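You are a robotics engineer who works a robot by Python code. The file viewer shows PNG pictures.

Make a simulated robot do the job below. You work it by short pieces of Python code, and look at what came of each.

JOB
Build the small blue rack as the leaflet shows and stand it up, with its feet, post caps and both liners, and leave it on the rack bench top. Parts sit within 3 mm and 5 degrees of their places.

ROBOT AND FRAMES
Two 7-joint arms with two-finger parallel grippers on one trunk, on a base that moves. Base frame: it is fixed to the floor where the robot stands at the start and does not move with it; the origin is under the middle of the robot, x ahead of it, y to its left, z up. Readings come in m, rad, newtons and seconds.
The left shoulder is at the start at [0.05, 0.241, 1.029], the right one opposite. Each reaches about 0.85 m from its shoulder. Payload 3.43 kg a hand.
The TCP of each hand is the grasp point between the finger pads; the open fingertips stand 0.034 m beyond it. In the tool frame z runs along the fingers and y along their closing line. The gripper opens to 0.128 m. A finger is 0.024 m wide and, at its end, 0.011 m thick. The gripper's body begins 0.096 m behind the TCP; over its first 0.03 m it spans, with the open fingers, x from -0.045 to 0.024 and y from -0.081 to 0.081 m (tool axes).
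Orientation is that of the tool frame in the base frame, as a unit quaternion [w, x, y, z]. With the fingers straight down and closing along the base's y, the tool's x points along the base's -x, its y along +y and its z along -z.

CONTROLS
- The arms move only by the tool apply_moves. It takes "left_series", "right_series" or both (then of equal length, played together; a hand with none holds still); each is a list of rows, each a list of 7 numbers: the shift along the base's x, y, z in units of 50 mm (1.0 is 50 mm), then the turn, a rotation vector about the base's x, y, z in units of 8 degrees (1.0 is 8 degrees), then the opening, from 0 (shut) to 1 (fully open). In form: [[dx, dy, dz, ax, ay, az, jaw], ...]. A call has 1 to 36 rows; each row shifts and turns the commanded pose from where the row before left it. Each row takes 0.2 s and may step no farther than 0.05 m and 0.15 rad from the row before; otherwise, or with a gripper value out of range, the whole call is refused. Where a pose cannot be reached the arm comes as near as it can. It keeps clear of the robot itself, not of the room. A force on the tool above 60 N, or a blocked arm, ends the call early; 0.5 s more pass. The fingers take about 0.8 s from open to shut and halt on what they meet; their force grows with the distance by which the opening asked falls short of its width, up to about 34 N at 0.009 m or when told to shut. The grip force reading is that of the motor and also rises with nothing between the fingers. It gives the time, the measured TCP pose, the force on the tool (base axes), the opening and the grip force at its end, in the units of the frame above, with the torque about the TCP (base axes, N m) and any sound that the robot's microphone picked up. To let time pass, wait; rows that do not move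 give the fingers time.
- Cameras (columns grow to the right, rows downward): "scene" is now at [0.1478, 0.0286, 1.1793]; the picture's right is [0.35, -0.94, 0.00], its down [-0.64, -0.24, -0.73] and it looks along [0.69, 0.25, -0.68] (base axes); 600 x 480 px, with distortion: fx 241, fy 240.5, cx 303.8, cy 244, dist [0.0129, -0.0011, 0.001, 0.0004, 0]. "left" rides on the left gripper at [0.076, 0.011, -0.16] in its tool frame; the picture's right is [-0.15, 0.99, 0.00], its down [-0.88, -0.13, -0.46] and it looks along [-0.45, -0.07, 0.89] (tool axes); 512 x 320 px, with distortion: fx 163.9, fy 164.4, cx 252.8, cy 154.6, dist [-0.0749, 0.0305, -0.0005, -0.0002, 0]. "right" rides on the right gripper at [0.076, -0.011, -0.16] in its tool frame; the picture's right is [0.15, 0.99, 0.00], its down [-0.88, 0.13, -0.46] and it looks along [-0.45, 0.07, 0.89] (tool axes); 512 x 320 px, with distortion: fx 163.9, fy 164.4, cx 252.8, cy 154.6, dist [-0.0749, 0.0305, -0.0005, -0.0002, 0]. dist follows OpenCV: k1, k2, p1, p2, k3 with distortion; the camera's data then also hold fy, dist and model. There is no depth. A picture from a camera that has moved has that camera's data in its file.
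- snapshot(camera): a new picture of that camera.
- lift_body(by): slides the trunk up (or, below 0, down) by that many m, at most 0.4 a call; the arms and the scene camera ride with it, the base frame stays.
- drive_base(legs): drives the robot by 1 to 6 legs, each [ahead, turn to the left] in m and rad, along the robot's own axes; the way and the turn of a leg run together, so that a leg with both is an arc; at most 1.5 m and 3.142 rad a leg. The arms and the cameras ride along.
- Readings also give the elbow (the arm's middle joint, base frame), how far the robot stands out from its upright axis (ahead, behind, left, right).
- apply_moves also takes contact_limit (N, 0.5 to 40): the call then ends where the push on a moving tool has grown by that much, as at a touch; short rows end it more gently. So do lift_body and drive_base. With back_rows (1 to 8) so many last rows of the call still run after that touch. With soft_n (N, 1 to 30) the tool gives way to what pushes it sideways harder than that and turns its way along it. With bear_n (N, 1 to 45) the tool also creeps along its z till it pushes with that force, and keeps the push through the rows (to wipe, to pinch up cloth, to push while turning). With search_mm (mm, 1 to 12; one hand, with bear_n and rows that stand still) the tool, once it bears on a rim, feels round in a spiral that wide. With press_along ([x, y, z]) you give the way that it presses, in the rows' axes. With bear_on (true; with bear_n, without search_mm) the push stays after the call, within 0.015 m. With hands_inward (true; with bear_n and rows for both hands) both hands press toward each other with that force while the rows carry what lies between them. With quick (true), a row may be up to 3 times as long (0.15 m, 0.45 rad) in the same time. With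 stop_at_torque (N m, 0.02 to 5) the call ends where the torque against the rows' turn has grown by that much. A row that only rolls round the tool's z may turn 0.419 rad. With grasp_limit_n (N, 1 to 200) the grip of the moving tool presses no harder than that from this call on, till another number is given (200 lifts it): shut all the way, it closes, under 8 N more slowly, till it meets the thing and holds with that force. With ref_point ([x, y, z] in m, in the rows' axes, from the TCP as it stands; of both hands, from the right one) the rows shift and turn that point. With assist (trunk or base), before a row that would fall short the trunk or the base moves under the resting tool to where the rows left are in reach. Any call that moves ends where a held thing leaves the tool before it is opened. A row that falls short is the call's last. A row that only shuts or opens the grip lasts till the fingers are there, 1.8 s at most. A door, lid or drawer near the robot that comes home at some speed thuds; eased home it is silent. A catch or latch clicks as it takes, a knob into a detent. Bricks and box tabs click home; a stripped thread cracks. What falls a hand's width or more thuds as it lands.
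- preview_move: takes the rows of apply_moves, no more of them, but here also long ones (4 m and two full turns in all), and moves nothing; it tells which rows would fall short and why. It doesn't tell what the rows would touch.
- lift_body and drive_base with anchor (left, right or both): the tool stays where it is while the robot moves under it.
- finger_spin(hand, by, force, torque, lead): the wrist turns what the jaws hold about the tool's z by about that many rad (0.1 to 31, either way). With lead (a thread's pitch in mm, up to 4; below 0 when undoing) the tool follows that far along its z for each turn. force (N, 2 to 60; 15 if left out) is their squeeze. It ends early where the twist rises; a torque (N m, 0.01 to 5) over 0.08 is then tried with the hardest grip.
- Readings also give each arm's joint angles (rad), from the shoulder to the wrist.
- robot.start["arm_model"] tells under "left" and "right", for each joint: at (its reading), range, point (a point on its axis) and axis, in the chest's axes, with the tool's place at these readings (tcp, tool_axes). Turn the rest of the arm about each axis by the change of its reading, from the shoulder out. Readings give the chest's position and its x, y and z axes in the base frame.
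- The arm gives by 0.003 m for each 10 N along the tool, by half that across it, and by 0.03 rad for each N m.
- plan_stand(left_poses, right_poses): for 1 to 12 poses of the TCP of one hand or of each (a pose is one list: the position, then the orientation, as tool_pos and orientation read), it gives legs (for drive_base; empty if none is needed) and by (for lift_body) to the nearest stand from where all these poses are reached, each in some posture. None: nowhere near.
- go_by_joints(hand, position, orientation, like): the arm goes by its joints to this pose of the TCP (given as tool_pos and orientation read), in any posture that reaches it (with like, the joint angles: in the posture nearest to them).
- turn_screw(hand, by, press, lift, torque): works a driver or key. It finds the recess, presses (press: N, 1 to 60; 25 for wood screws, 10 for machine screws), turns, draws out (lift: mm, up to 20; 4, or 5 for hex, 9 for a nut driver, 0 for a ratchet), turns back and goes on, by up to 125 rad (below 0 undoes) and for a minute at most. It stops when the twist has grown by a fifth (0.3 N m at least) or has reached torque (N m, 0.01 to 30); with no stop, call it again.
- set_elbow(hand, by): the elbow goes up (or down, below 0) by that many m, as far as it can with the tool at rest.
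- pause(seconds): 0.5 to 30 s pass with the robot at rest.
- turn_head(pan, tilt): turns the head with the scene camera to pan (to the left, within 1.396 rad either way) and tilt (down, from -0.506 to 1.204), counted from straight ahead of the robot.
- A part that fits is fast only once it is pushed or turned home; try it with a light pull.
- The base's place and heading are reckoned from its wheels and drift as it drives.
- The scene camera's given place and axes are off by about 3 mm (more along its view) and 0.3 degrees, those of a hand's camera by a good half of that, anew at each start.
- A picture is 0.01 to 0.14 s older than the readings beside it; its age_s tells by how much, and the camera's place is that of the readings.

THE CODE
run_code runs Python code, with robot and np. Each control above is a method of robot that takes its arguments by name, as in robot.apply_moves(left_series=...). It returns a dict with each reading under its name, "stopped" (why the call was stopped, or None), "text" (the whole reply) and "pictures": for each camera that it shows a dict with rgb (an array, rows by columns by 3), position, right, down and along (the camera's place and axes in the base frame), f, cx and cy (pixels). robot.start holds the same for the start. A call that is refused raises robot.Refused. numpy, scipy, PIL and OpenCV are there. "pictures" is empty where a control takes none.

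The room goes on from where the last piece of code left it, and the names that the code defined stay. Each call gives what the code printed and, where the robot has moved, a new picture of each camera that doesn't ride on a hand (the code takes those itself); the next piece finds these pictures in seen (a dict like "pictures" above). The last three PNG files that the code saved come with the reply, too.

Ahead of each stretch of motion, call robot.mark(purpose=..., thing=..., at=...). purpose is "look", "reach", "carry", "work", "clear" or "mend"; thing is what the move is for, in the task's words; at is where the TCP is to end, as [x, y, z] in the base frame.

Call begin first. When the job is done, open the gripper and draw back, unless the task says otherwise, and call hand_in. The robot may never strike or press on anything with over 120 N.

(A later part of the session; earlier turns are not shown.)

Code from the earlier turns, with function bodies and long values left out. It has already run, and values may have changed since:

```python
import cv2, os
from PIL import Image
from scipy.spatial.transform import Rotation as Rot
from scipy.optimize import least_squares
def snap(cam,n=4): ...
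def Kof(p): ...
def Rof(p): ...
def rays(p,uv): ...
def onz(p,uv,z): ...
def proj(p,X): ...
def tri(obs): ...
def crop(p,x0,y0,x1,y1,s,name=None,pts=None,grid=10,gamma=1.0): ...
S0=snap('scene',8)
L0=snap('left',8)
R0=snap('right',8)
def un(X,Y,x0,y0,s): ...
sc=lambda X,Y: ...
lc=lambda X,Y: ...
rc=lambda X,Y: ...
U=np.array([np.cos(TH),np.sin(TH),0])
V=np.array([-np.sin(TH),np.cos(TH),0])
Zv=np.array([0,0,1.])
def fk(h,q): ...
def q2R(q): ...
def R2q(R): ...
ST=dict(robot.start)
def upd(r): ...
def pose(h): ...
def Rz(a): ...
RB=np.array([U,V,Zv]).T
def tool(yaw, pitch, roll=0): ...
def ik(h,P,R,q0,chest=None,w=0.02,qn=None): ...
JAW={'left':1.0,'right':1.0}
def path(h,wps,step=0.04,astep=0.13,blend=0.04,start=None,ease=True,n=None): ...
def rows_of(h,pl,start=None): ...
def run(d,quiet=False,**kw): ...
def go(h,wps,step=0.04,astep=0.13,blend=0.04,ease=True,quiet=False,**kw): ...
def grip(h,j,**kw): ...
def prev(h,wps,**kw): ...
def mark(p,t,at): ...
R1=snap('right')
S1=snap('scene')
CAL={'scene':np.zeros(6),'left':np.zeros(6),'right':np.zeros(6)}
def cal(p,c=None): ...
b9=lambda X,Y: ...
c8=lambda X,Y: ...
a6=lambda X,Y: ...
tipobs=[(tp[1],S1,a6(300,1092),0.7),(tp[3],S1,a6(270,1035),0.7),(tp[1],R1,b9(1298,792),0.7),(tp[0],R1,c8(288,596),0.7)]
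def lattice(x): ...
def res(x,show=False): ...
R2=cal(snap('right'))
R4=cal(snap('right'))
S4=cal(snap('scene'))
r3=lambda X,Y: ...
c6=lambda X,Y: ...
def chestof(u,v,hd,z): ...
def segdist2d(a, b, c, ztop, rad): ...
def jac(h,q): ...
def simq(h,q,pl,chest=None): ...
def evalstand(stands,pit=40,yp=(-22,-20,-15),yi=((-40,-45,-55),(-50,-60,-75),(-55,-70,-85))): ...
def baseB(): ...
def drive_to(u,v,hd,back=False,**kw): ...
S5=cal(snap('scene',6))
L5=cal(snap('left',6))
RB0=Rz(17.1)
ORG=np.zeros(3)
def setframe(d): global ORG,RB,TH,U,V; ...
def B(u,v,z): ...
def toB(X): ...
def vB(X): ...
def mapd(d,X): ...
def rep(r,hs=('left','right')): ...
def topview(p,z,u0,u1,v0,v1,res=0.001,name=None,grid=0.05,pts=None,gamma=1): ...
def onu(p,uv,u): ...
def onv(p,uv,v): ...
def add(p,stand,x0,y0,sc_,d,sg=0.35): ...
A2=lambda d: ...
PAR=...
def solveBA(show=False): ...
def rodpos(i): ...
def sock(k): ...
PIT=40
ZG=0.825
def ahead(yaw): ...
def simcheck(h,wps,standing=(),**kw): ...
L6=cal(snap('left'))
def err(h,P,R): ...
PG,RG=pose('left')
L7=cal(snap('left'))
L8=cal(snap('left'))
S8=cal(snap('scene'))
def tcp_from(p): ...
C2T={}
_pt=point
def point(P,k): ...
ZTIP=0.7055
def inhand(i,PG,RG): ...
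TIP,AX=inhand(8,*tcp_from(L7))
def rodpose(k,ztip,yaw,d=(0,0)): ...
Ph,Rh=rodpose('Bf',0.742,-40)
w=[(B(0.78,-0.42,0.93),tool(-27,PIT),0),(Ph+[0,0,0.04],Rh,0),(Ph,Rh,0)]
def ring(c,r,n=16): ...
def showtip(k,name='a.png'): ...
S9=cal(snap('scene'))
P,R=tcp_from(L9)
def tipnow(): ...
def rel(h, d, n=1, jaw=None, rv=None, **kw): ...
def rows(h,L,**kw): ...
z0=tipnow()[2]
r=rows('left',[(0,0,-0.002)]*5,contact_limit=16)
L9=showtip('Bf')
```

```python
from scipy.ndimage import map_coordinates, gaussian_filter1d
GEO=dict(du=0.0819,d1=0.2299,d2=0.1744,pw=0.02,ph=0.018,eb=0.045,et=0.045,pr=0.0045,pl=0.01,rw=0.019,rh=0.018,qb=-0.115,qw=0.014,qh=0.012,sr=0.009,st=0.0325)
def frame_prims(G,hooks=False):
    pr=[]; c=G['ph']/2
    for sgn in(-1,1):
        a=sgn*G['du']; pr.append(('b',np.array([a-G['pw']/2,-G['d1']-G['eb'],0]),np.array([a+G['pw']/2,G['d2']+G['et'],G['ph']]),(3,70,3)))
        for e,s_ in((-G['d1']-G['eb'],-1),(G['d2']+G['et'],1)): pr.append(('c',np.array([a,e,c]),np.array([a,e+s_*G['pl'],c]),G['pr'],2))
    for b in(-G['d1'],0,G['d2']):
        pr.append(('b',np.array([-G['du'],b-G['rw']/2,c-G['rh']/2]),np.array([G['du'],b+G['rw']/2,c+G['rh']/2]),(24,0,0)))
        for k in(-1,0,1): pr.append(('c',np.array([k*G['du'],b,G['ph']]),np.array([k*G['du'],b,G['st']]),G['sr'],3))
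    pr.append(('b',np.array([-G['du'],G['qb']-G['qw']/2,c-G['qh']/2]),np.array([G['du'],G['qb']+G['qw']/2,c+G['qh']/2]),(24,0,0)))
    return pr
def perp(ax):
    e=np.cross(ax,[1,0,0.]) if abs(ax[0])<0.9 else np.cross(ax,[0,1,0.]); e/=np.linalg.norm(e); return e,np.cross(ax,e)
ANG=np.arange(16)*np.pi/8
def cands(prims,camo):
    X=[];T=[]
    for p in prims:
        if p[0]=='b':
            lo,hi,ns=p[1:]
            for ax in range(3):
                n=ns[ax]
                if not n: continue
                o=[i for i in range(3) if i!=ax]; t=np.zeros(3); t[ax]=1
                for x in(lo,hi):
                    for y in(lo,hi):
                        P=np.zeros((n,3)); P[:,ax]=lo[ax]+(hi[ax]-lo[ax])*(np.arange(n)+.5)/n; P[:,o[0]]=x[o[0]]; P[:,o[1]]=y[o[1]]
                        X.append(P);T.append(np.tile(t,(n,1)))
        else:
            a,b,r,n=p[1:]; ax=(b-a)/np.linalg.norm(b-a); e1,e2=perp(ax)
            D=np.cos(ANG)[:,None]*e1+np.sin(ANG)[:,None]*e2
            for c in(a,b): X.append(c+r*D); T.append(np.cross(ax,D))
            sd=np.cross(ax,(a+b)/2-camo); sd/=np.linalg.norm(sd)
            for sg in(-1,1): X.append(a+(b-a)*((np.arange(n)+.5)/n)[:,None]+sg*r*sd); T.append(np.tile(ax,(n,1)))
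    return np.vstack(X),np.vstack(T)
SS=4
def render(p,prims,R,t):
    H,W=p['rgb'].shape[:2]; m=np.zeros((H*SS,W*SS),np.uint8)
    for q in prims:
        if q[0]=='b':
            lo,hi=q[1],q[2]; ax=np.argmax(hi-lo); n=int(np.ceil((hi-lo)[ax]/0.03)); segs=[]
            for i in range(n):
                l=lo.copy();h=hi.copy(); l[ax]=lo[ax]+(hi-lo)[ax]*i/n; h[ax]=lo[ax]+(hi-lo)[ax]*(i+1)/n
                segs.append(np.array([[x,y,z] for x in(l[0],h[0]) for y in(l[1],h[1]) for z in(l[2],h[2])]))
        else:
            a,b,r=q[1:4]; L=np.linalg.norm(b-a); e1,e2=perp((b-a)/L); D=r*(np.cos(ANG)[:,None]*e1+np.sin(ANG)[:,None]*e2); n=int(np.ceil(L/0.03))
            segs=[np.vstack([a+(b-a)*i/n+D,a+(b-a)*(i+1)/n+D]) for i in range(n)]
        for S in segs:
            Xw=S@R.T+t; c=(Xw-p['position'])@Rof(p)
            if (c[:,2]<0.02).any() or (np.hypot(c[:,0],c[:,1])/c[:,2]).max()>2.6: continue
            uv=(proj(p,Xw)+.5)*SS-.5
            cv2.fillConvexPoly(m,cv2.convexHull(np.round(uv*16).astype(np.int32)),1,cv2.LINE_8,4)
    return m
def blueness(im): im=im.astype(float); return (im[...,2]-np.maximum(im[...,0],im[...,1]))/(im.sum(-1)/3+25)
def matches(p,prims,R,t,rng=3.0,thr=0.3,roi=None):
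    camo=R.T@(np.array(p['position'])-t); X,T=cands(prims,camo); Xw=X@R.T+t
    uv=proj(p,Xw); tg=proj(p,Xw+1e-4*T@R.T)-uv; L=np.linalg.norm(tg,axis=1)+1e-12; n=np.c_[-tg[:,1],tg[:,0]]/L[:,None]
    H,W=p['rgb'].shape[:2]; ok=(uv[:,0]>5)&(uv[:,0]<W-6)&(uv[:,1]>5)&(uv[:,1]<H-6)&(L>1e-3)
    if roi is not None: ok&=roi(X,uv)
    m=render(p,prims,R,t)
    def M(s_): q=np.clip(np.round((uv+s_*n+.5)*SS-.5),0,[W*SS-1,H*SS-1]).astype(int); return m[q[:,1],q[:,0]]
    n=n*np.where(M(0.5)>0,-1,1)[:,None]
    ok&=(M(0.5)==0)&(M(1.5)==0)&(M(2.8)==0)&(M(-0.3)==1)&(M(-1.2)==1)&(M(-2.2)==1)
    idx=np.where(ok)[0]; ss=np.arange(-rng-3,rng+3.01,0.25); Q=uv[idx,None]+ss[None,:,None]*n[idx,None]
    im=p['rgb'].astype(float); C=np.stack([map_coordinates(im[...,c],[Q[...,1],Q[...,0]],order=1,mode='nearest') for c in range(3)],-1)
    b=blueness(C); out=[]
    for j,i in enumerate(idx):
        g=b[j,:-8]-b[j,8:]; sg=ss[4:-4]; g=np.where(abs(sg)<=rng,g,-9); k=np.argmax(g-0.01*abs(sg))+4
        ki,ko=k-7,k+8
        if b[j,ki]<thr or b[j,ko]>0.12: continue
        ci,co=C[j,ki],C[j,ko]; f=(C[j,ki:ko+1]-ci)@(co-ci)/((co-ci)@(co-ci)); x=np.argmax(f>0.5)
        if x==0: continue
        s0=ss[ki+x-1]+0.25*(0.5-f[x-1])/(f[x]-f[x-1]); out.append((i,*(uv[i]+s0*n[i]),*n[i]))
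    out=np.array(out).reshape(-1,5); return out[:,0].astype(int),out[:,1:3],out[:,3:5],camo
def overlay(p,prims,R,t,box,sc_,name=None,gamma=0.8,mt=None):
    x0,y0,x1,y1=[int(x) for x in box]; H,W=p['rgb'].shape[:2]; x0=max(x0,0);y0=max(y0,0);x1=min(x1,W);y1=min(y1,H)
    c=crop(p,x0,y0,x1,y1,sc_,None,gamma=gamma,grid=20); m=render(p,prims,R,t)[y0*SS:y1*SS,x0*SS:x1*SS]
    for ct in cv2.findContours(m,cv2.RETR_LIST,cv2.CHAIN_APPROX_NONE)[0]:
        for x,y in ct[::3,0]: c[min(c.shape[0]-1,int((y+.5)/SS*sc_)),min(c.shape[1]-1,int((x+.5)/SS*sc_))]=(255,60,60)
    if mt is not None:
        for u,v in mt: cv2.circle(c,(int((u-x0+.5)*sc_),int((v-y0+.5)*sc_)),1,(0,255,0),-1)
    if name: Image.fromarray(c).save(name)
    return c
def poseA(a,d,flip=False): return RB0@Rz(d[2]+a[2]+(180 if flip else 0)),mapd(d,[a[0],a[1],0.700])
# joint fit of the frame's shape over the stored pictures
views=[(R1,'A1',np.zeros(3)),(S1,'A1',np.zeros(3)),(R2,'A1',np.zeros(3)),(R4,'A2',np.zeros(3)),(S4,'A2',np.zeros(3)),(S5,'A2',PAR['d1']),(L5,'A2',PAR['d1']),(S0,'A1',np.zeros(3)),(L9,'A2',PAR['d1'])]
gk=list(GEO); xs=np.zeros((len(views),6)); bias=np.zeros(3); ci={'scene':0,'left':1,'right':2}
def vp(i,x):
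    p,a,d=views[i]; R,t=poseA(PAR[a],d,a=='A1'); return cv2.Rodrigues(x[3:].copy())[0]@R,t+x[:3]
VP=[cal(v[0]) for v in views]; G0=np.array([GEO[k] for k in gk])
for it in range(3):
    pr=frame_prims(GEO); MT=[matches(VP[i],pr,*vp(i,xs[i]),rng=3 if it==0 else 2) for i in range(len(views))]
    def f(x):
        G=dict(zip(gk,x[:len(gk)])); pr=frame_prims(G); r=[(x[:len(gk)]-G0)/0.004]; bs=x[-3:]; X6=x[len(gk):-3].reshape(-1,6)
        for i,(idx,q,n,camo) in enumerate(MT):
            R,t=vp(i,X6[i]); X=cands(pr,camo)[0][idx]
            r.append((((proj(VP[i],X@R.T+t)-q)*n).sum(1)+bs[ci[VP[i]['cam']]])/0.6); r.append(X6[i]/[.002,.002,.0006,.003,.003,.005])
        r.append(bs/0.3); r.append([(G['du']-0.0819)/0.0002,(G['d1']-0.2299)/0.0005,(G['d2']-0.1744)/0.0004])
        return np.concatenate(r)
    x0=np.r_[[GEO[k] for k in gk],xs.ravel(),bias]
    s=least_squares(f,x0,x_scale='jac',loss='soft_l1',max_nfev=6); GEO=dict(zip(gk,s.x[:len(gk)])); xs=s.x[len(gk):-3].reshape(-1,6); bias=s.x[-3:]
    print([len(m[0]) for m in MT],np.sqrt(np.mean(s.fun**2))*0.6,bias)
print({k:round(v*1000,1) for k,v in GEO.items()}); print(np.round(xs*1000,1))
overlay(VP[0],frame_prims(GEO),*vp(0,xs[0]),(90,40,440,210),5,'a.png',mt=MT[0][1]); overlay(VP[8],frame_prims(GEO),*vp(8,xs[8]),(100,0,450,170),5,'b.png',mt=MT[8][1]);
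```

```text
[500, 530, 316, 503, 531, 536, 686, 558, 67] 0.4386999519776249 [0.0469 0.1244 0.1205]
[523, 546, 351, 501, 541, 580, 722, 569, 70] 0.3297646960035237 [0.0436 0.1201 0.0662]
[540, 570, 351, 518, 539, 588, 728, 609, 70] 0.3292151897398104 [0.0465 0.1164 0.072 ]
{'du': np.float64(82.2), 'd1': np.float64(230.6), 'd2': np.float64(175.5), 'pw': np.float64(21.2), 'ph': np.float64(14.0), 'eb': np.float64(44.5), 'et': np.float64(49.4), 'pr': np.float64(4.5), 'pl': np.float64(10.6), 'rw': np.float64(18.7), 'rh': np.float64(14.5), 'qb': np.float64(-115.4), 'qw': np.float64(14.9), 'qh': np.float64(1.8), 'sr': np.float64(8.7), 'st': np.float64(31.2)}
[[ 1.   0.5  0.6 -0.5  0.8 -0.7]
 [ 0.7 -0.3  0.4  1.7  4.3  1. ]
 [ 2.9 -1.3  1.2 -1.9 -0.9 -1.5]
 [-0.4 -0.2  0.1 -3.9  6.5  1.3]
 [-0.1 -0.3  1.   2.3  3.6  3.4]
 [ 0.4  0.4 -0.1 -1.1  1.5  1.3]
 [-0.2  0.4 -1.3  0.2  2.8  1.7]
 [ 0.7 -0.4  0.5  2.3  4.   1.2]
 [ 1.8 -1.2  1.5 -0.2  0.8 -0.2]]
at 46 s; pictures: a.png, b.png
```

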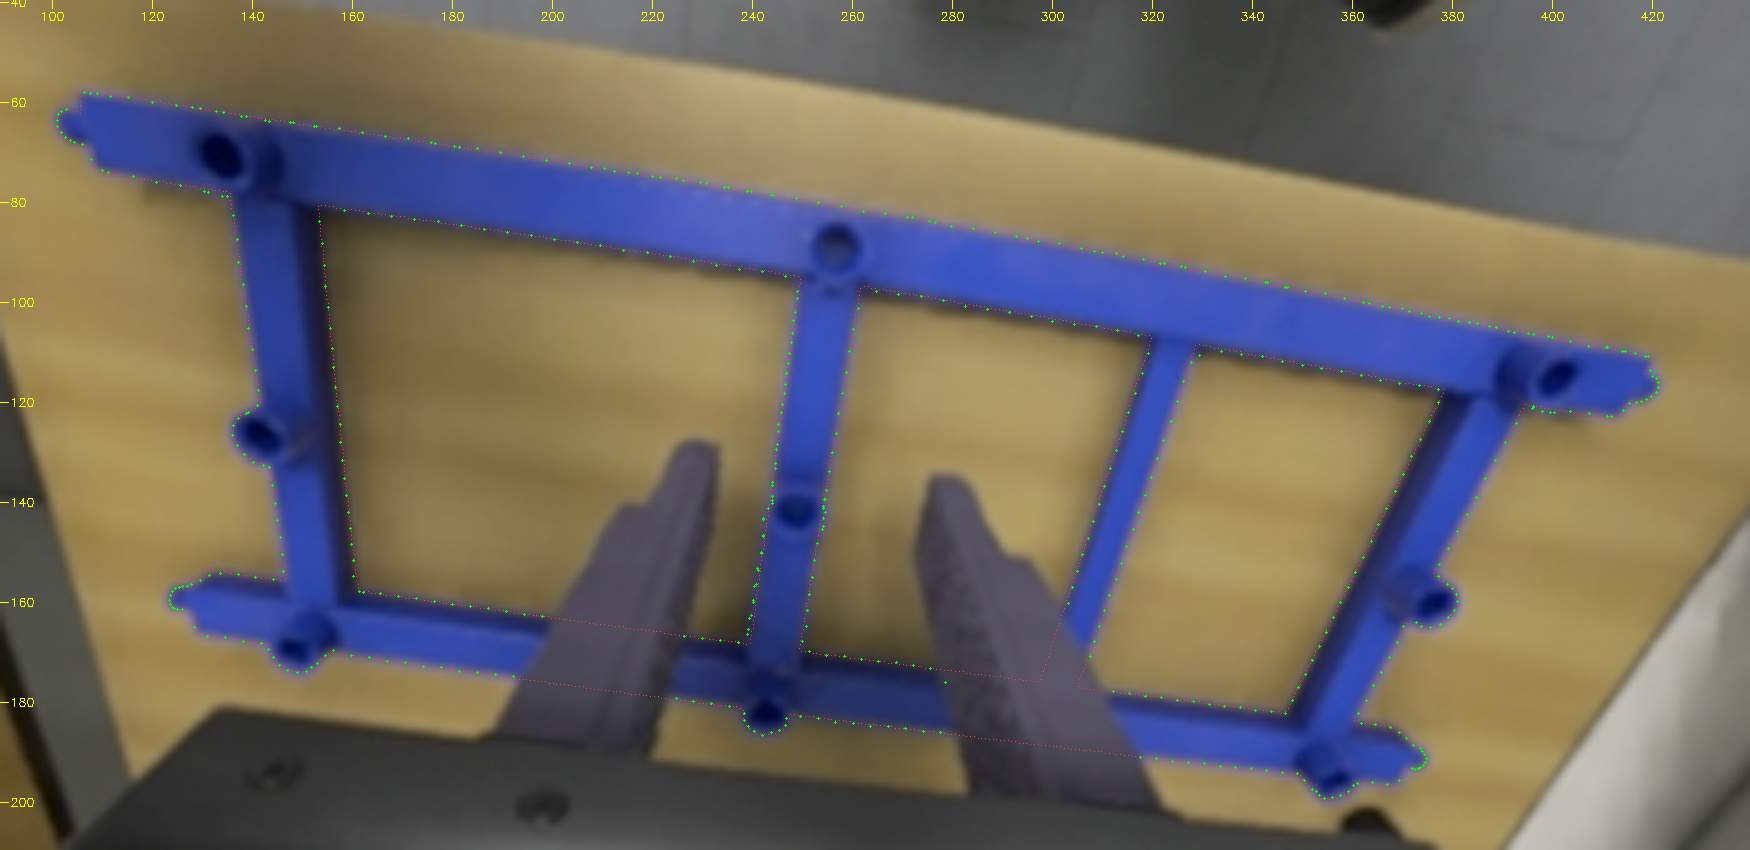

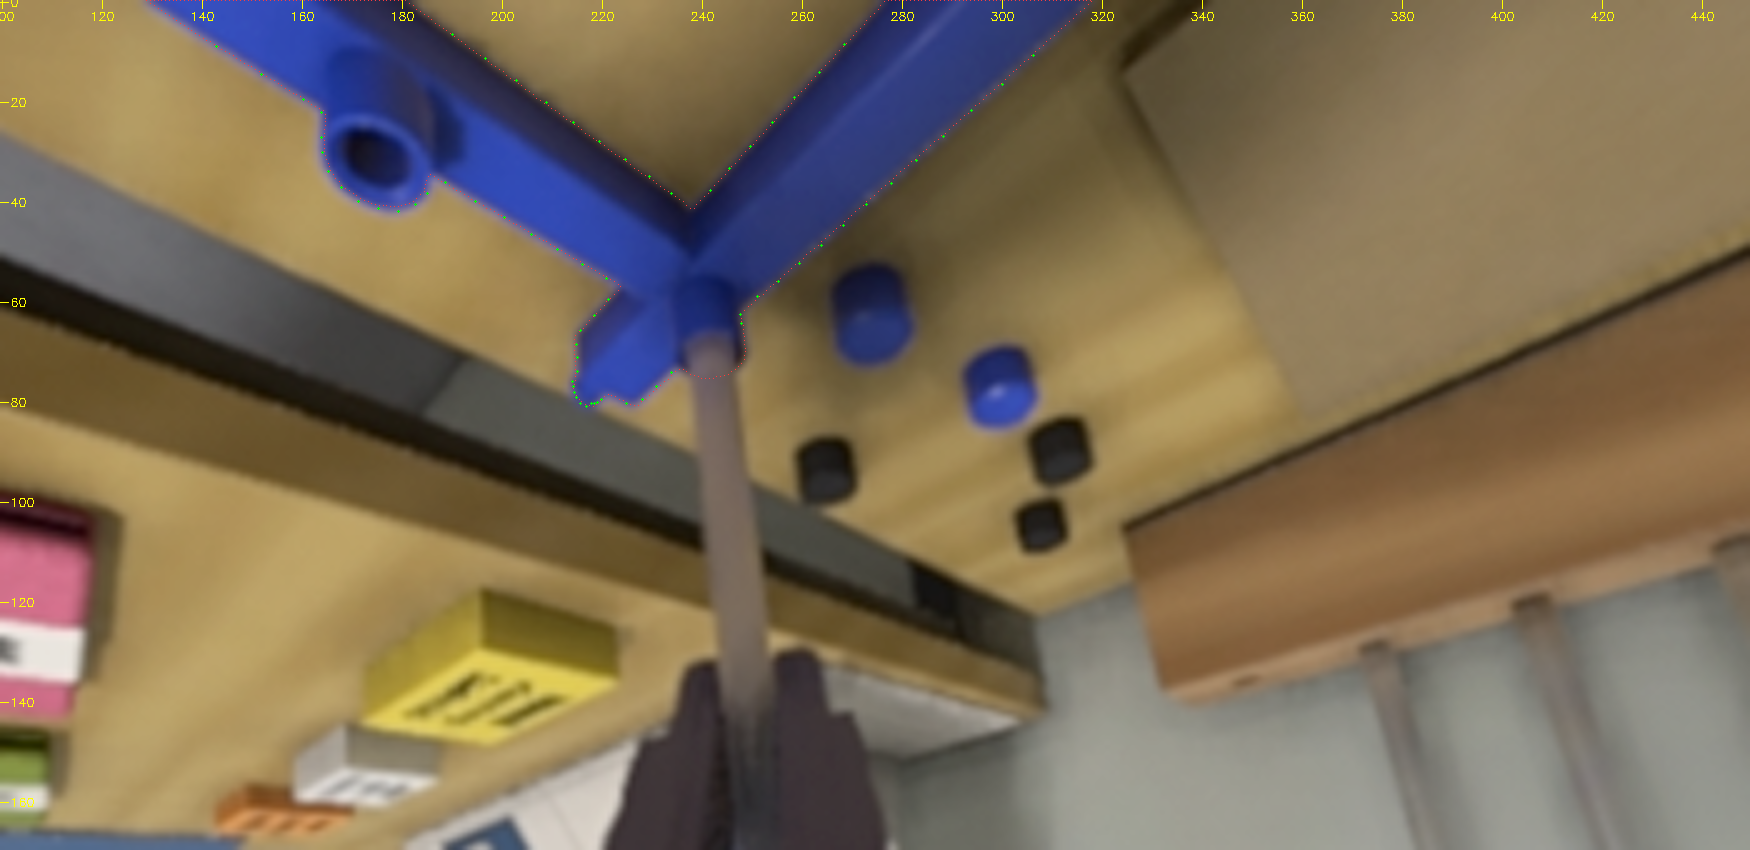

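```python
FP=frame_prims(GEO); BIAS=dict(zip(('scene','left','right'),bias))
def fitpose(ps,prims,R,t,sig=(.004,.004,.0008,.003,.003,.015),rngs=(4,2.5,2),roi=None,show=False,c=None):
    ps=ps if isinstance(ps,list) else [ps]; x=np.zeros(6); c=t if c is None else c
    def ap(x): dR=cv2.Rodrigues(RB@x[3:])[0]; return dR@R,dR@(t-c)+c+RB@x[:3]
    for rg in rngs:
        MT=[matches(p,prims,*ap(x),rng=rg,roi=roi) for p in ps]; XS=[cands(prims,m[3])[0][m[0]] for m in MT]
        def f(x):
            Rr,tt=ap(x); return np.concatenate([(((proj(p,X@Rr.T+tt)-m[1])*m[2]).sum(1)+BIAS[p['cam']])/0.6 for p,m,X in zip(ps,MT,XS)]+[x/np.array(sig)])
        s=least_squares(f,x,x_scale=np.array(sig),loss='soft_l1'); x=s.x
    sd=np.sqrt(np.diag(np.linalg.inv(s.jac.T@s.jac)))
    if show: print('fit n',[len(m[0]) for m in MT],'rms %.2f'%(0.6*np.sqrt(np.mean(s.fun**2))),np.round(x*1000,1),'sd',np.round(sd*1000,1))
    fitpose.MT=MT
    return ap(x)
def sockO(k): return np.array([GEO['du']*('nmf'.index(k[1])-1),{'B':-GEO['d1'],'M':0,'T':GEO['d2']}[k[0]],GEO['st']])
RA,tA=fitpose([VP[5],VP[6]],FP,*poseA(PAR['A2'],PAR['d1']),show=True)
def sock(k): return toB(RA@sockO(k)+tA)
print({k:sock(k) for k in('Bf','Bn','Mm','Tn')})
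def gap(L,k,show=True):
    P,R=tcp_from(L); s0=RA@sockO(k)+tA; Ra,ta=fitpose(L,FP,RA,tA,show=show,c=s0); s_=Ra@sockO(k)+ta
    return vB(P+R@TIP-s_),R
d,R=gap(cal(L9),'Bf'); print('seated gap',d*1000, 'in hand axes',(Rz(40)@d)*1000)
GB=Rz(40)@d; GB[2]=0
# collision model
def sdbox(X,lo,hi): d=np.maximum(np.array(lo)-X,X-np.array(hi)); return np.linalg.norm(np.maximum(d,0),axis=1)+np.minimum(d.max(1),0)
def sdcap(X,a,b,r): t=np.clip((X-a)@(b-a)/((b-a)@(b-a)),0,1); return np.linalg.norm(X-a-t[:,None]*(b-a),axis=1)-r
def handdist(h,P,R,j,X):
    Y=(X-P)@R; w=j*0.064; Ya=Y.copy(); Ya[:,1]=abs(Y[:,1]); cy=0.011 if h=='left' else -0.011
    return {'fing':min(sdbox(Ya,[-.012,w,0.008],[.012,w+.011,.034]).min(),sdbox(Ya,[-.013,w,-.096],[.013,w+.021,.008]).min()),
      'body':sdbox(Y,[-.045,-.081,-.135],[.024,.081,-.096]).min(),'wrist':min(sdcap(Y,np.array([0,0,-.165]),np.array([0,0,-.2]),.045).min(),(np.linalg.norm(Y-[0,0,-.236],axis=1)-.065).min()),
      'cam':sdbox(Y,[.04,cy-.022,-.195],[.105,cy+.022,-.145]).min()}
def line(a,b,ds=0.008): a=np.array(a,float);b=np.array(b,float); return a+(b-a)*np.linspace(0,1,max(2,int(np.linalg.norm(b-a)/ds)))[:,None]
def plane(a,b,c,ds=0.015): a,b,c=[np.array(x,float) for x in(a,b,c)]; return np.vstack([line(p,p+c-a,ds) for p in line(a,b,ds)])
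ENV={'leaflet':np.vstack([plane([.427,.118,.7],[.427,.543,.7],[.582,.118,.965]),plane([.427,.118,.702],[.427,.543,.702],[.62,.118,.702],0.03)]),
 'wall':plane([.912,-.7,.7],[.912,.7,.7],[.912,-.7,1.5],0.02),'stand':np.vstack([plane([.842,-.448,.785],[.842,.013,.785],[.888,-.448,.785],0.01),plane([.842,-.448,.785],[.842,.013,.785],[.842,-.448,.7],0.01)]),
 'tabs':np.vstack([plane([.63,v,.7],[.82,v,.7],[.63,v,.76],0.01) for v in(.005,-.022)]),'bench':plane([.357,-.525,.7],[.357,.61,.7],[.91,-.525,.7],0.02),
 'bench2':np.vstack([plane([.357,-.56,.77],[.357,-1.0,.77],[.91,-.56,.77],0.02),plane([.74,-.6,.75],[.74,-1.0,.75],[.88,-.6,1.02],0.02)])}
def check(h,wps,obst,carry=None,q0=None,start=None,chest=None,verbose=True,**kw):
    """obst: name -> (points in bench coords, radius)"""
    pl=path(h,wps,start=start,**kw); p0=start or pose(h)
    o=simq(h,q0 if q0 is not None else ST[h+'_joint angles'],pl,chest); best={}
    dense=[]; last=(p0[0],p0[1],JAW[h])
    for x in pl:
        dense+=[((last[0]+x[0])/2,Rot.from_matrix([last[1],x[1]]).mean().as_matrix(),(last[2]+x[2])/2),x]; last=x
    for nm,(Xb,rad) in obst.items():
        if not len(Xb): continue
        X=Xb@RB.T+ORG; ds={}
        for i,(P,R,j) in enumerate(dense):
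            d=handdist(h,P,R,j,X)
            if carry is not None: d['held']=carry((X-P)@R).min()
            for k,v in d.items(): ds[k]=min(ds.get(k,(9,0)),(v,i//2))
        for i,x in enumerate(o):
            pb=x[2]; ds['upper']=min(ds.get('upper',(9,0)),(sdcap(Xb,pb[1],pb[3],0.06).min(),i)); ds['fore']=min(ds.get('fore',(9,0)),(sdcap(Xb,pb[3],pb[5],0.048).min(),i))
        k=min(ds,key=lambda k:ds[k][0]); best[nm]=(k,round((ds[k][0]-rad)*1000),ds[k][1])
    if verbose: print('rows',len(pl),'err %.4f'%max(x[1] for x in o),'q',np.round(o[-1][0],2),'dq %.2f'%max([0]+[abs(a[0]-b[0]).max() for a,b in zip(o[:-1],o[1:])]),{k:v for k,v in best.items() if v[1]<60})
    check.last=(o[-1][0],pl[-1][:2]); check.o=o
    return min([v[1] for v in best.values()]+[99]),max(x[1] for x in o)
ORDER=['Bf','Bm','Bn','Mf','Mm','Mn','Tf','Tm','Tn']; DONE=1
def obstacles(nstand,ndone,skip=()):
    o={k:(v,0) for k,v in ENV.items() if k not in skip}
    o['stock']=(np.vstack([np.zeros((0,3))]+[line([*rodpos(i),.785],[*rodpos(i),1.103]) for i in range(nstand)]),0.006)
    o['rods']=(np.vstack([np.zeros((0,3))]+[line([*sock(k)[:2],.73],[*sock(k)[:2],1.115]) for k in ORDER[:ndone]]),0.006)
    return o
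YP=[-22,-22,-22,-20,-20,-20,-18,-18,-18]; YI=[-40,-45,-52,-45,-55,-70,-50,-65,-80]; JO=0.235
def fetch_wps(n,start=None):
    # after rod n-1 is seated, go for rod n (0-based)
    P,R=start or pose('left'); p=toB(P); yi=YI[n-1]; g=np.r_[rodpos(8-n),ZG]; Rp=tool(YP[n],PIT); tv=p[1]
    w1=p-0.062*ahead(yi)+[0,0,0.01]; pre=g-0.07*ahead(YP[n])+[0,0,0.012]
    side=max(tv+0.115,min(pre[1]+0.02,tv+0.2)); 
    return [(B(*w1),R,JO),(B(w1[0]+0.02,max(side,w1[1]+0.03),0.87),tool((yi+YP[n])/2,PIT),JO),(B(0.70,max(side-0.01,pre[1]+0.02),0.865),tool(YP[n]-3,PIT),JO),(B(*pre),Rp,JO),(B(*g),Rp,JO)],g,Rp
JAW['left']=JO; w,g,Rp=fetch_wps(1); check('left',w,obstacles(8,1),blend=0.025); JAW['left']=0
```

```text
fit n [588, 707] rms 0.28 [0.2 0.3 0.3 0.1 3.7 1.6] sd [0.1 0.1 0.2 1.4 2.2 0.6]
{'Bf': array([ 0.5862, -0.4576,  0.7311]), 'Bn': array([ 0.4219, -0.4582,  0.7317]), 'Mm': array([ 0.5032, -0.2273,  0.7314]), 'Tn': array([ 0.4204, -0.0521,  0.7318])}
fit n [69] rms 0.32 [ 0.5 -1.9  1.7  2.2  0.5 -2.2] sd [0.3 0.5 0.6 3.4 2.8 3. ]
seated gap [ -0.7248   1.4803 -16.1222] in hand axes [ -1.5068   0.6681 -16.1222]
rows 14 err 0.0002 q [ 1.52  0.34 -2.14  0.93  0.87 -0.57  1.41] dq 0.21 {'wall': ('fing', 11, 13), 'stand': ('fing', 9, 13), 'stock': ('fing', 4, 12), 'rods': ('fing', 9, 1)}
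at 46 s; pictures: none, as the robot has not moved
```

```python
JO=0.21; LOG={}
def fetch(n):
    global TIP,AX,LG
    P,R=pose('left'); w,g,Rp=fetch_wps(n); j0=JAW['left']; JAW['left']=JO
    c,e=check('left',w,obstacles(9-n,n),blend=0.025); JAW['left']=j0
    assert c>=2 and e<0.002,(c,e)
    mark('clear','rod',w[0][0]); upd(robot.apply_moves(left_series=[[0,0,0,0,0,0,JO]])); JAW['left']=JO
    mark('reach','rod',B(*g))
    pl=path('left',w,blend=0.025,step=0.036); r=run({'left':pl},quiet=True); assert not r['stopped']
    L=cal(snap('left',2)); e1=err('left',B(*g),Rp); e2=vB(tcp_from(L)[0]-B(*g))*1000; print('at rod',e1,np.round(e2,1))
    lat=((e1[0]+e2)/2)@ahead(YP[n]+90)
    if abs(lat)>1.5: rel('left',-lat/1000*ahead(YP[n]+90))
    grip('left',0.0); assert 0.009<ST['left_gripper_width']<0.013
    LG=cal(snap('left',2)); Pa,Ra=tcp_from(LG); Pb,Rb=pose('left')
    TIP,AX=inhand(8-n,(Pa+Pb+tcp_from(L)[0]+B(*g))/4,Ra); print('TIP',TIP,AX); LOG['grip',n]=LG
def carry_wps(n):
    k=ORDER[n]; g=np.r_[rodpos(8-n),ZG]; P,R=pose('left'); p=toB(P); Ph,Rh=rodpose(k,0.7445,YI[n]); Ph=Ph-RB@Rz(YI[n])@(-GB); ph=toB(Ph)
    w=[(P+[0,0,0.112],R,0),(B(0.80,p[1]+0.005,0.935),None,0)]
    if n%3: w+=[(B(0.66,max(ph[1]+0.085,p[1]),0.92),tool((YP[n]+YI[n])/2,PIT),0),(B(ph[0]+0.02,ph[1]+0.075,0.895),Rh,0)]
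    w+=[(Ph+[0,0,0.025],Rh,0),(Ph,Rh,0)]
    return w,Ph,Rh
def carry(n):
    w,Ph,Rh=carry_wps(n); ob=obstacles(8-n,n); 
    c,e=check('left',w,ob,carry=lambda Y:sdcap(Y,TIP+0.085*AX,TIP+0.4*AX,0.006),blend=0.02); assert c>=2 and e<0.002,(c,e)
    mark('carry','rod',Ph-[0,0,0.028])
    pl=path('left',w,blend=0.02,step=0.032); r=run({'left':pl},quiet=True); assert not r['stopped']
    L=cal(snap('left',4)); LOG['hover',n]=L; d,R=gap(L,ORDER[n]); d=d-Rz(YI[n])@GB; print('gap mm',np.round(d*1000,1),'pose err',err('left',Ph,Rh))
    return d
fetch(1); d=carry(1)
L=LOG['hover',1]; P,R=tcp_from(L); Ra,ta=fitpose(L,FP,RA,tA)
overlay(L,FP+[('c',Ra.T@(P+R@TIP-ta),Ra.T@(P+R@(TIP+0.09*AX)-ta),0.006,3)],Ra,ta,(170,0,320,130),9,'a.png');
```

```text
rows 14 err 0.0002 q [ 1.52  0.34 -2.14  0.93  0.87 -0.57  1.41] dq 0.21 {'wall': ('fing', 11, 13), 'stand': ('fing', 9, 13), 'stock': ('fing', 6, 12), 'rods': ('fing', 7, 0)}
at rod (array([-0.7,  0.5,  0.1]), array([ 2.9,  1.8, -2.1])) [-0.7  0.4  1.7]
left B [ 0.8643 -0.3666  0.8251] F [-1.  -0.5  0.3] T [ 0.01 -0.    0.  ] w 0.0108 g 33.7 elb [ 0.55 -0.08  1.11] q [ 1.5   0.34 -2.11  0.93  0.87 -0.57  1.38]
t 52.5 chest z 1.1418 
TIP [0.0914 0.     0.0783] [-0.7625  0.     -0.647 ]
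rows 16 err 0.0001 q [ 1.64  0.23 -2.07  1.98  0.49 -1.22  1.89] dq 0.20 {'wall': ('fing', 14, 1), 'stand': ('held', 9, 0), 'stock': ('body', 8, 1), 'rods': ('fing', 40, 13)}
fit n [124] rms 0.46 [ 1.9 -1.5  1.5  1.3 -1.5 -0.1] sd [0.2 0.3 0.4 2.6 2.7 2.6]
gap mm [-2.   1.3 12.8] pose err (array([ 0.4, -0.5, -0.1]), array([ 0.1,  3.9, -2. ]))
at 58 s; pictures: scene, a.png
```

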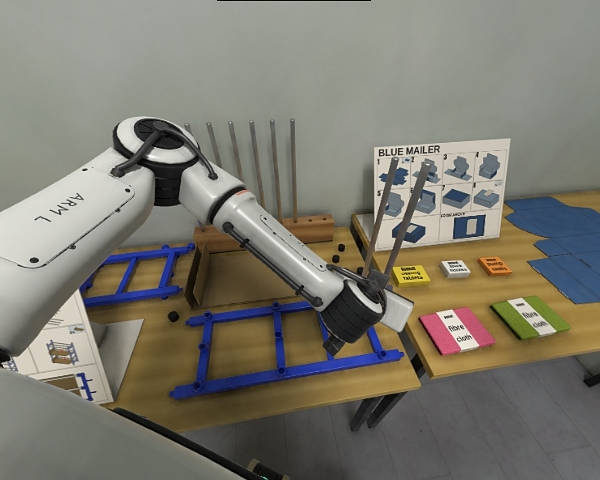

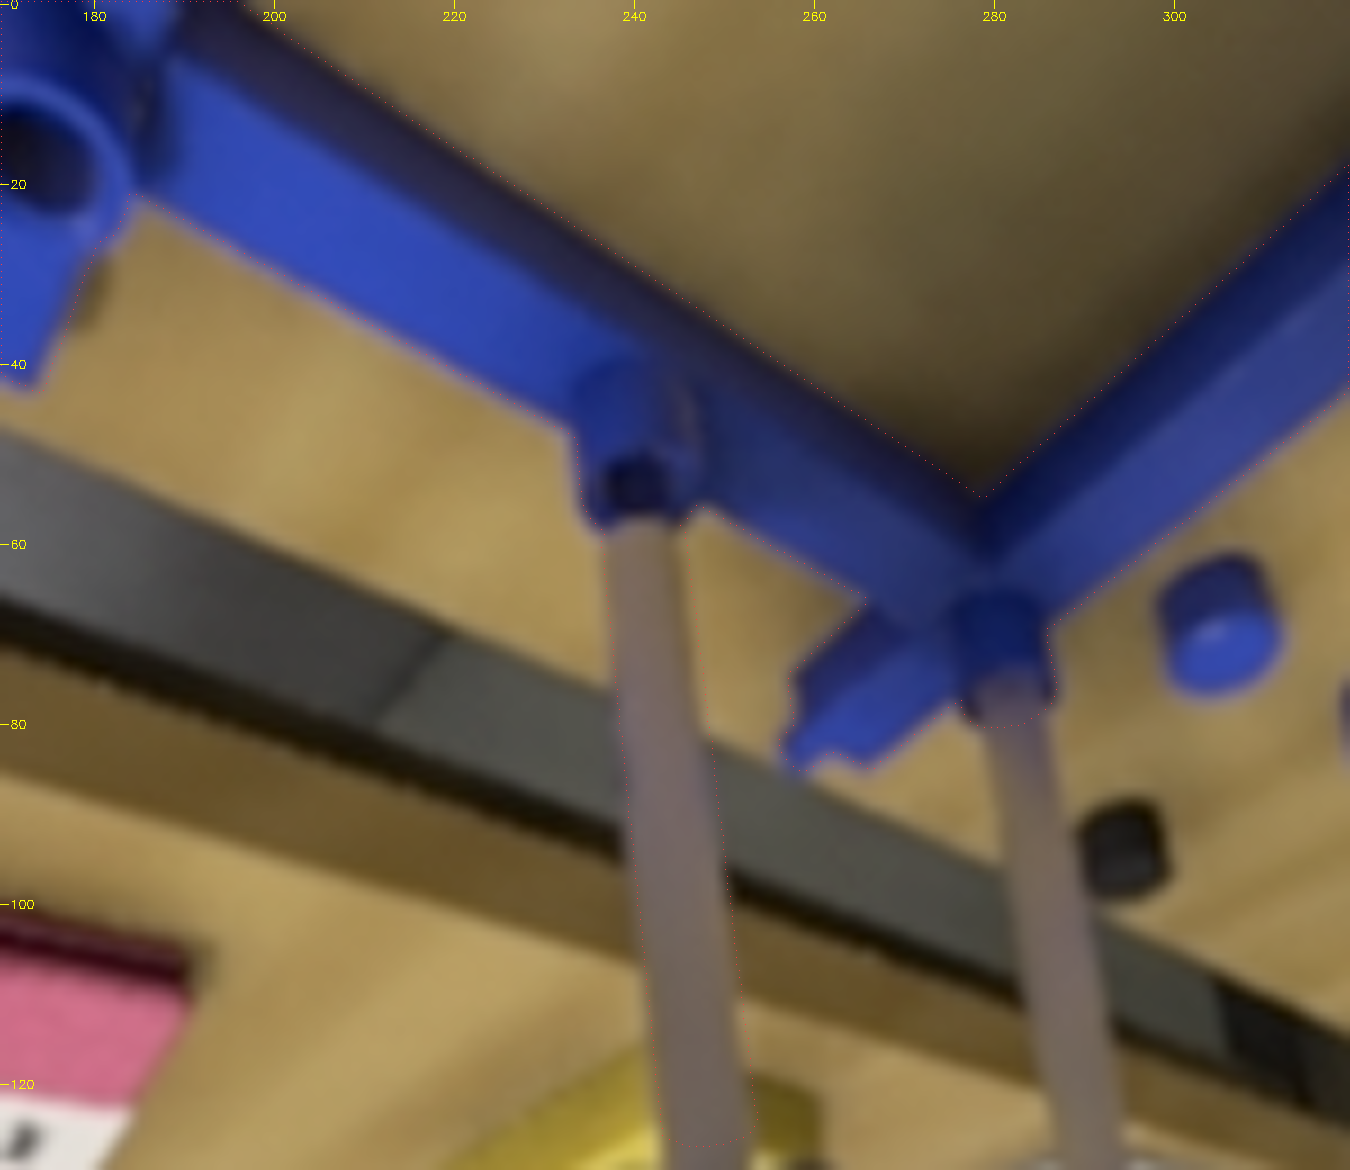

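```python
def insert(n,c):
    k=ORDER[n]; P,R=pose('left'); mark('work','rod',P-[0,0,0.029])
    r=rows('left',[(c[0],c[1],-0.005),(0,0,-0.004)]+[(0,0,-0.004)]*8,contact_limit=13)
    L=cal(snap('left',3)); LOG['seat',n]=L; d,R=gap(L,k); print('after: reading',np.round((tipnow()-sock(k))*1000,1),'picture',np.round(d*1000,1),'hand axes',np.round(Rz(-YI[n])@d*1000,1))
    return 'snap' in r['text'],d
ok,d=insert(1,(0.0012,-0.0012))
L=LOG['seat',1]; crop(L,170,0,320,130,8,'a.png');
```

```text
STOPPED stopped in row 10 (left hand): the force on the tool changed by as much as was asked; the commanded pose now lies on the row's line, as far along as t
left B [ 0.5042 -0.4589  0.8378] F [ 0.  -0.5  3.6] T [ 0.03 -0.02 -0.01] w 0.0108 g 33.6 elb [ 0.53 -0.12  1.14] q [ 1.59  0.21 -2.1   1.93  0.44 -1.2   1.91]
t 60.0 chest z 1.14 
fit n [125] rms 0.35 [ 1.7 -1.1  0.1  1.  -0.6  1.9] sd [0.2 0.2 0.3 2.4 2.4 2.5]
after: reading [  0.7  -1.4 -14. ] picture [ -0.6   1.  -14.4] hand axes [ -1.1   0.3 -14.4]
at 60 s; pictures: scene, a.png
```

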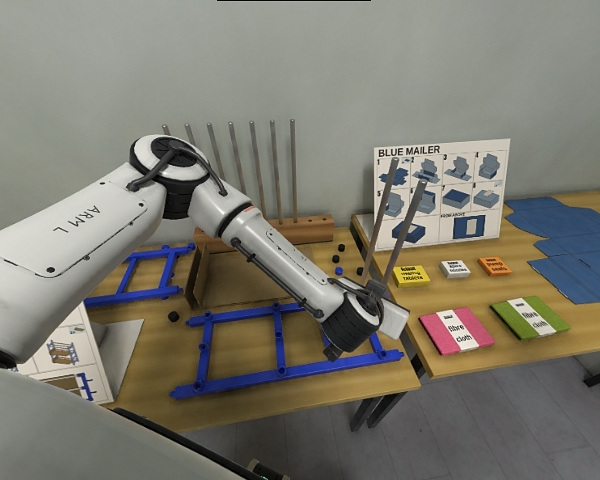

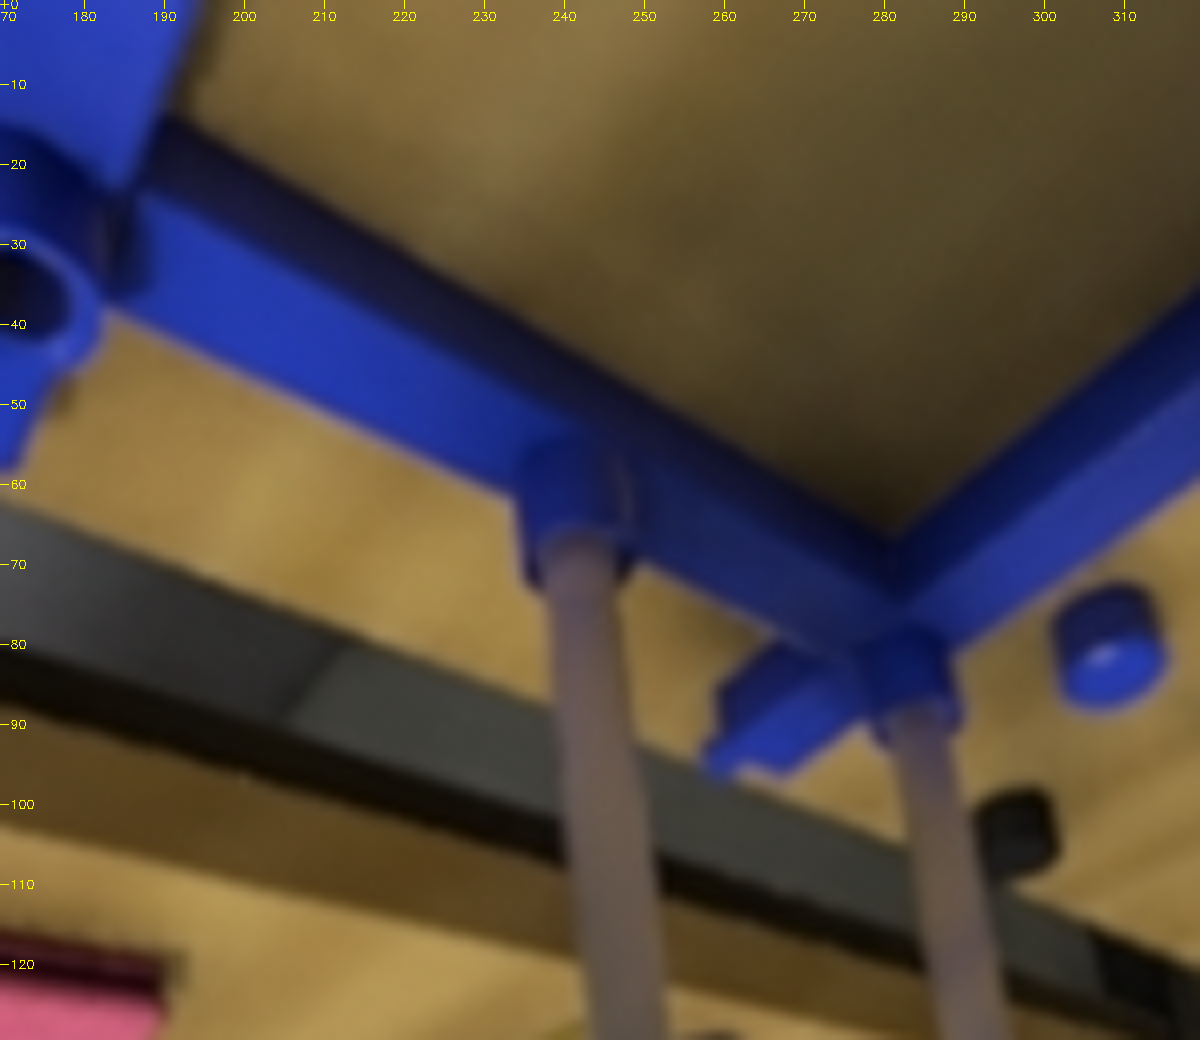

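```python
r=rows('left',[(0,0,-0.002)]*8,contact_limit=25)
L=cal(snap('left',3)); d,R=gap(L,'Bm'); print('after: reading',np.round((tipnow()-sock('Bm'))*1000,1),'picture',np.round(d*1000,1))
print(r['text'][-500:])
crop(L,170,0,320,130,8,'a.png');
S=cal(snap('scene')); crop(S,350,130,470,370,5,'b.png',pts=proj(S,[B(*sock(k)[:2],1.1135) for k in('Bf','Bm')]));
```

```text
STOPPED stopped in row 8 (left hand): the force on the tool changed by as much as was asked; the commanded pose now lies on the row's line, as far along as th
left B [ 0.5072 -0.4608  0.8365] F [-0.8 -0.4  3.9] T [ 0.01  0.06 -0.02] w 0.0108 g 34.2 elb [ 0.54 -0.11  1.13] q [ 1.57  0.22 -2.09  1.93  0.41 -1.2   1.91]
t 62.2 chest z 1.1398 
fit n [126] rms 0.38 [ 1.6 -1.5  1.6  1.6 -0.6  1.4] sd [0.2 0.2 0.3 2.5 2.4 2.5]
after: reading [  4.2  -5.1 -15.3] picture [  2.4  -1.8 -15.5]
 a turn about the tool's z of: [5.585, -2.443]
trunk travel left (down, up): [-0.312, 0.089]
robot x, y, heading: [0.1435, -0.1604, -0.201]
stands out: [0.538, 0.28, 0.354, 0.608]
chest position: [0.1412, -0.1629, 1.1398]
chest axes: [[0.9786, -0.2058, 0.0005], [0.2058, 0.9786, 0.0], [-0.0004, 0.0001, 1.0]]
head pan, tilt: [0.353, 0.752]
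stopped in row 8 (left hand): the force on the tool changed by as much as was asked; the commanded pose now lies on the row's line, as far along as the tool got
at 62 s; pictures: scene, a.png, b.png
```

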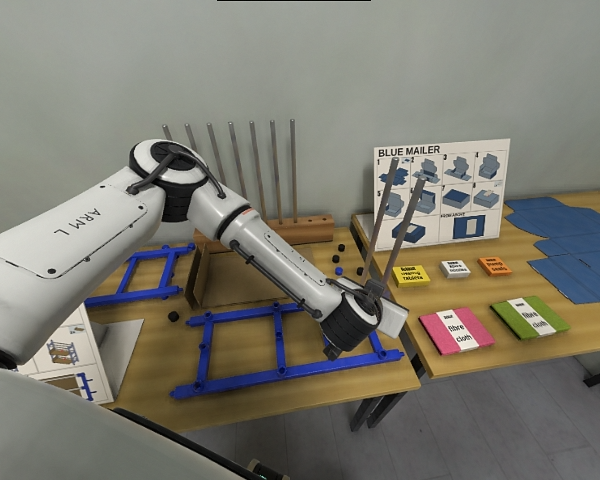

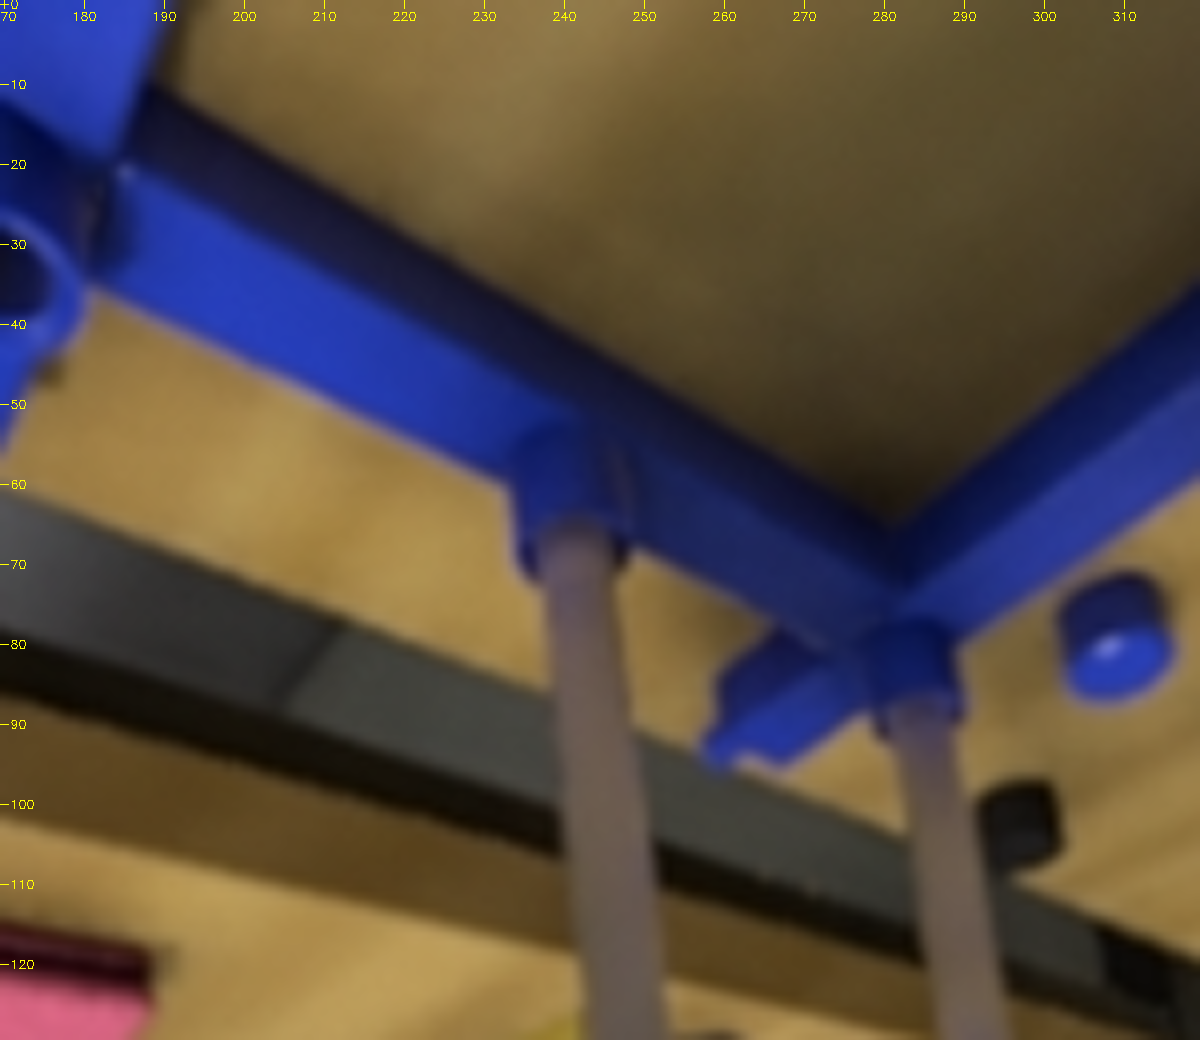

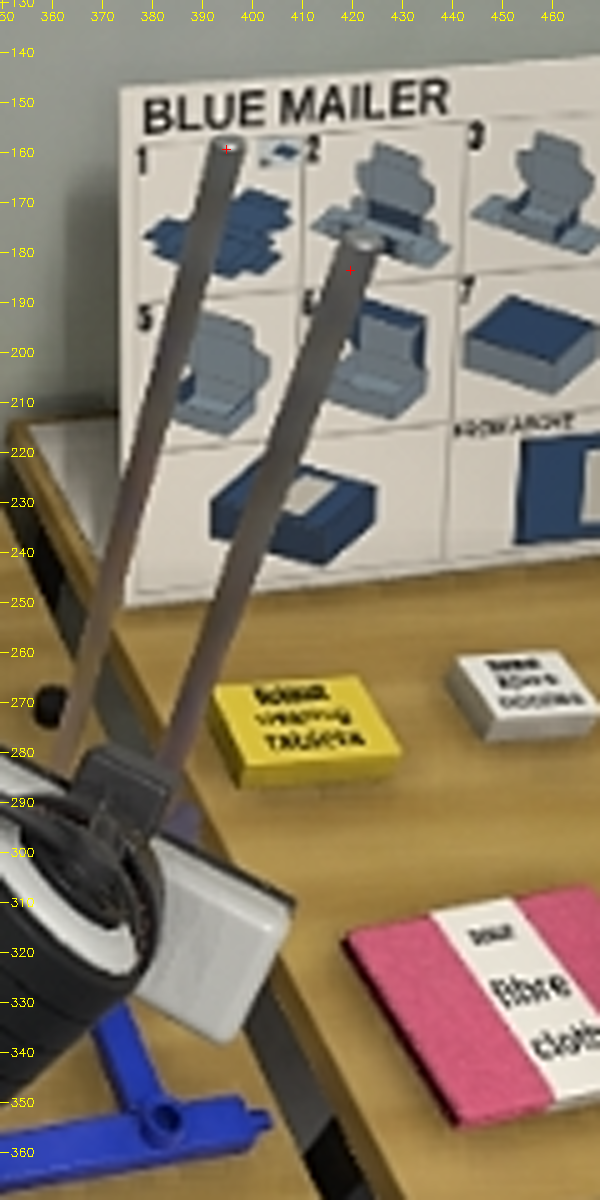

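```python
S=cal(snap('scene',6)); crop(S,380,145,440,200,16,'b.png',pts=proj(S,[B(*sock(k)[:2],z) for k in('Bf','Bm') for z in(1.1135,1.05)]))
for z in(1.112,1.114,1.116): print(z,toB(onz(S,[un(227,146,350,130,5),un(361,241,350,130,5)],z))[:,:2]-[sock('Bf')[:2],sock('Bm')[:2]])
print(err('left',*rodpose('Bm',0.7155,-45)))
a=[]
for L_ in(L7,LOG['grip',1],L8,LOG['hover',1],L9,LOG['seat',1],L): a.append(crop(L_,225,40,270,170,5,None,gamma=0.6))
Image.fromarray(np.hstack(a)).save('a.png')
for L_ in(L7,LOG['grip',1],L9,LOG['seat',1],L): print(toB(tcp_from(L_)[0]))
```

```text
1.112 [[ 0.0053 -0.003 ]
 [ 0.0183 -0.0138]]
1.114 [[ 0.0011 -0.0006]
 [ 0.0149 -0.0112]]
1.116 [[-0.0031  0.0018]
 [ 0.0114 -0.0087]]
(array([ 3.6, -3.3,  0.6]), array([-14.7,  -4.9,  -3.4]))
[ 0.8647 -0.4156  0.8271]
[ 0.8643 -0.3666  0.8267]
[ 0.5852 -0.4572  0.8383]
[ 0.5047 -0.4579  0.8375]
[ 0.5074 -0.4592  0.8378]
at 62 s; pictures: b.png, a.png
```

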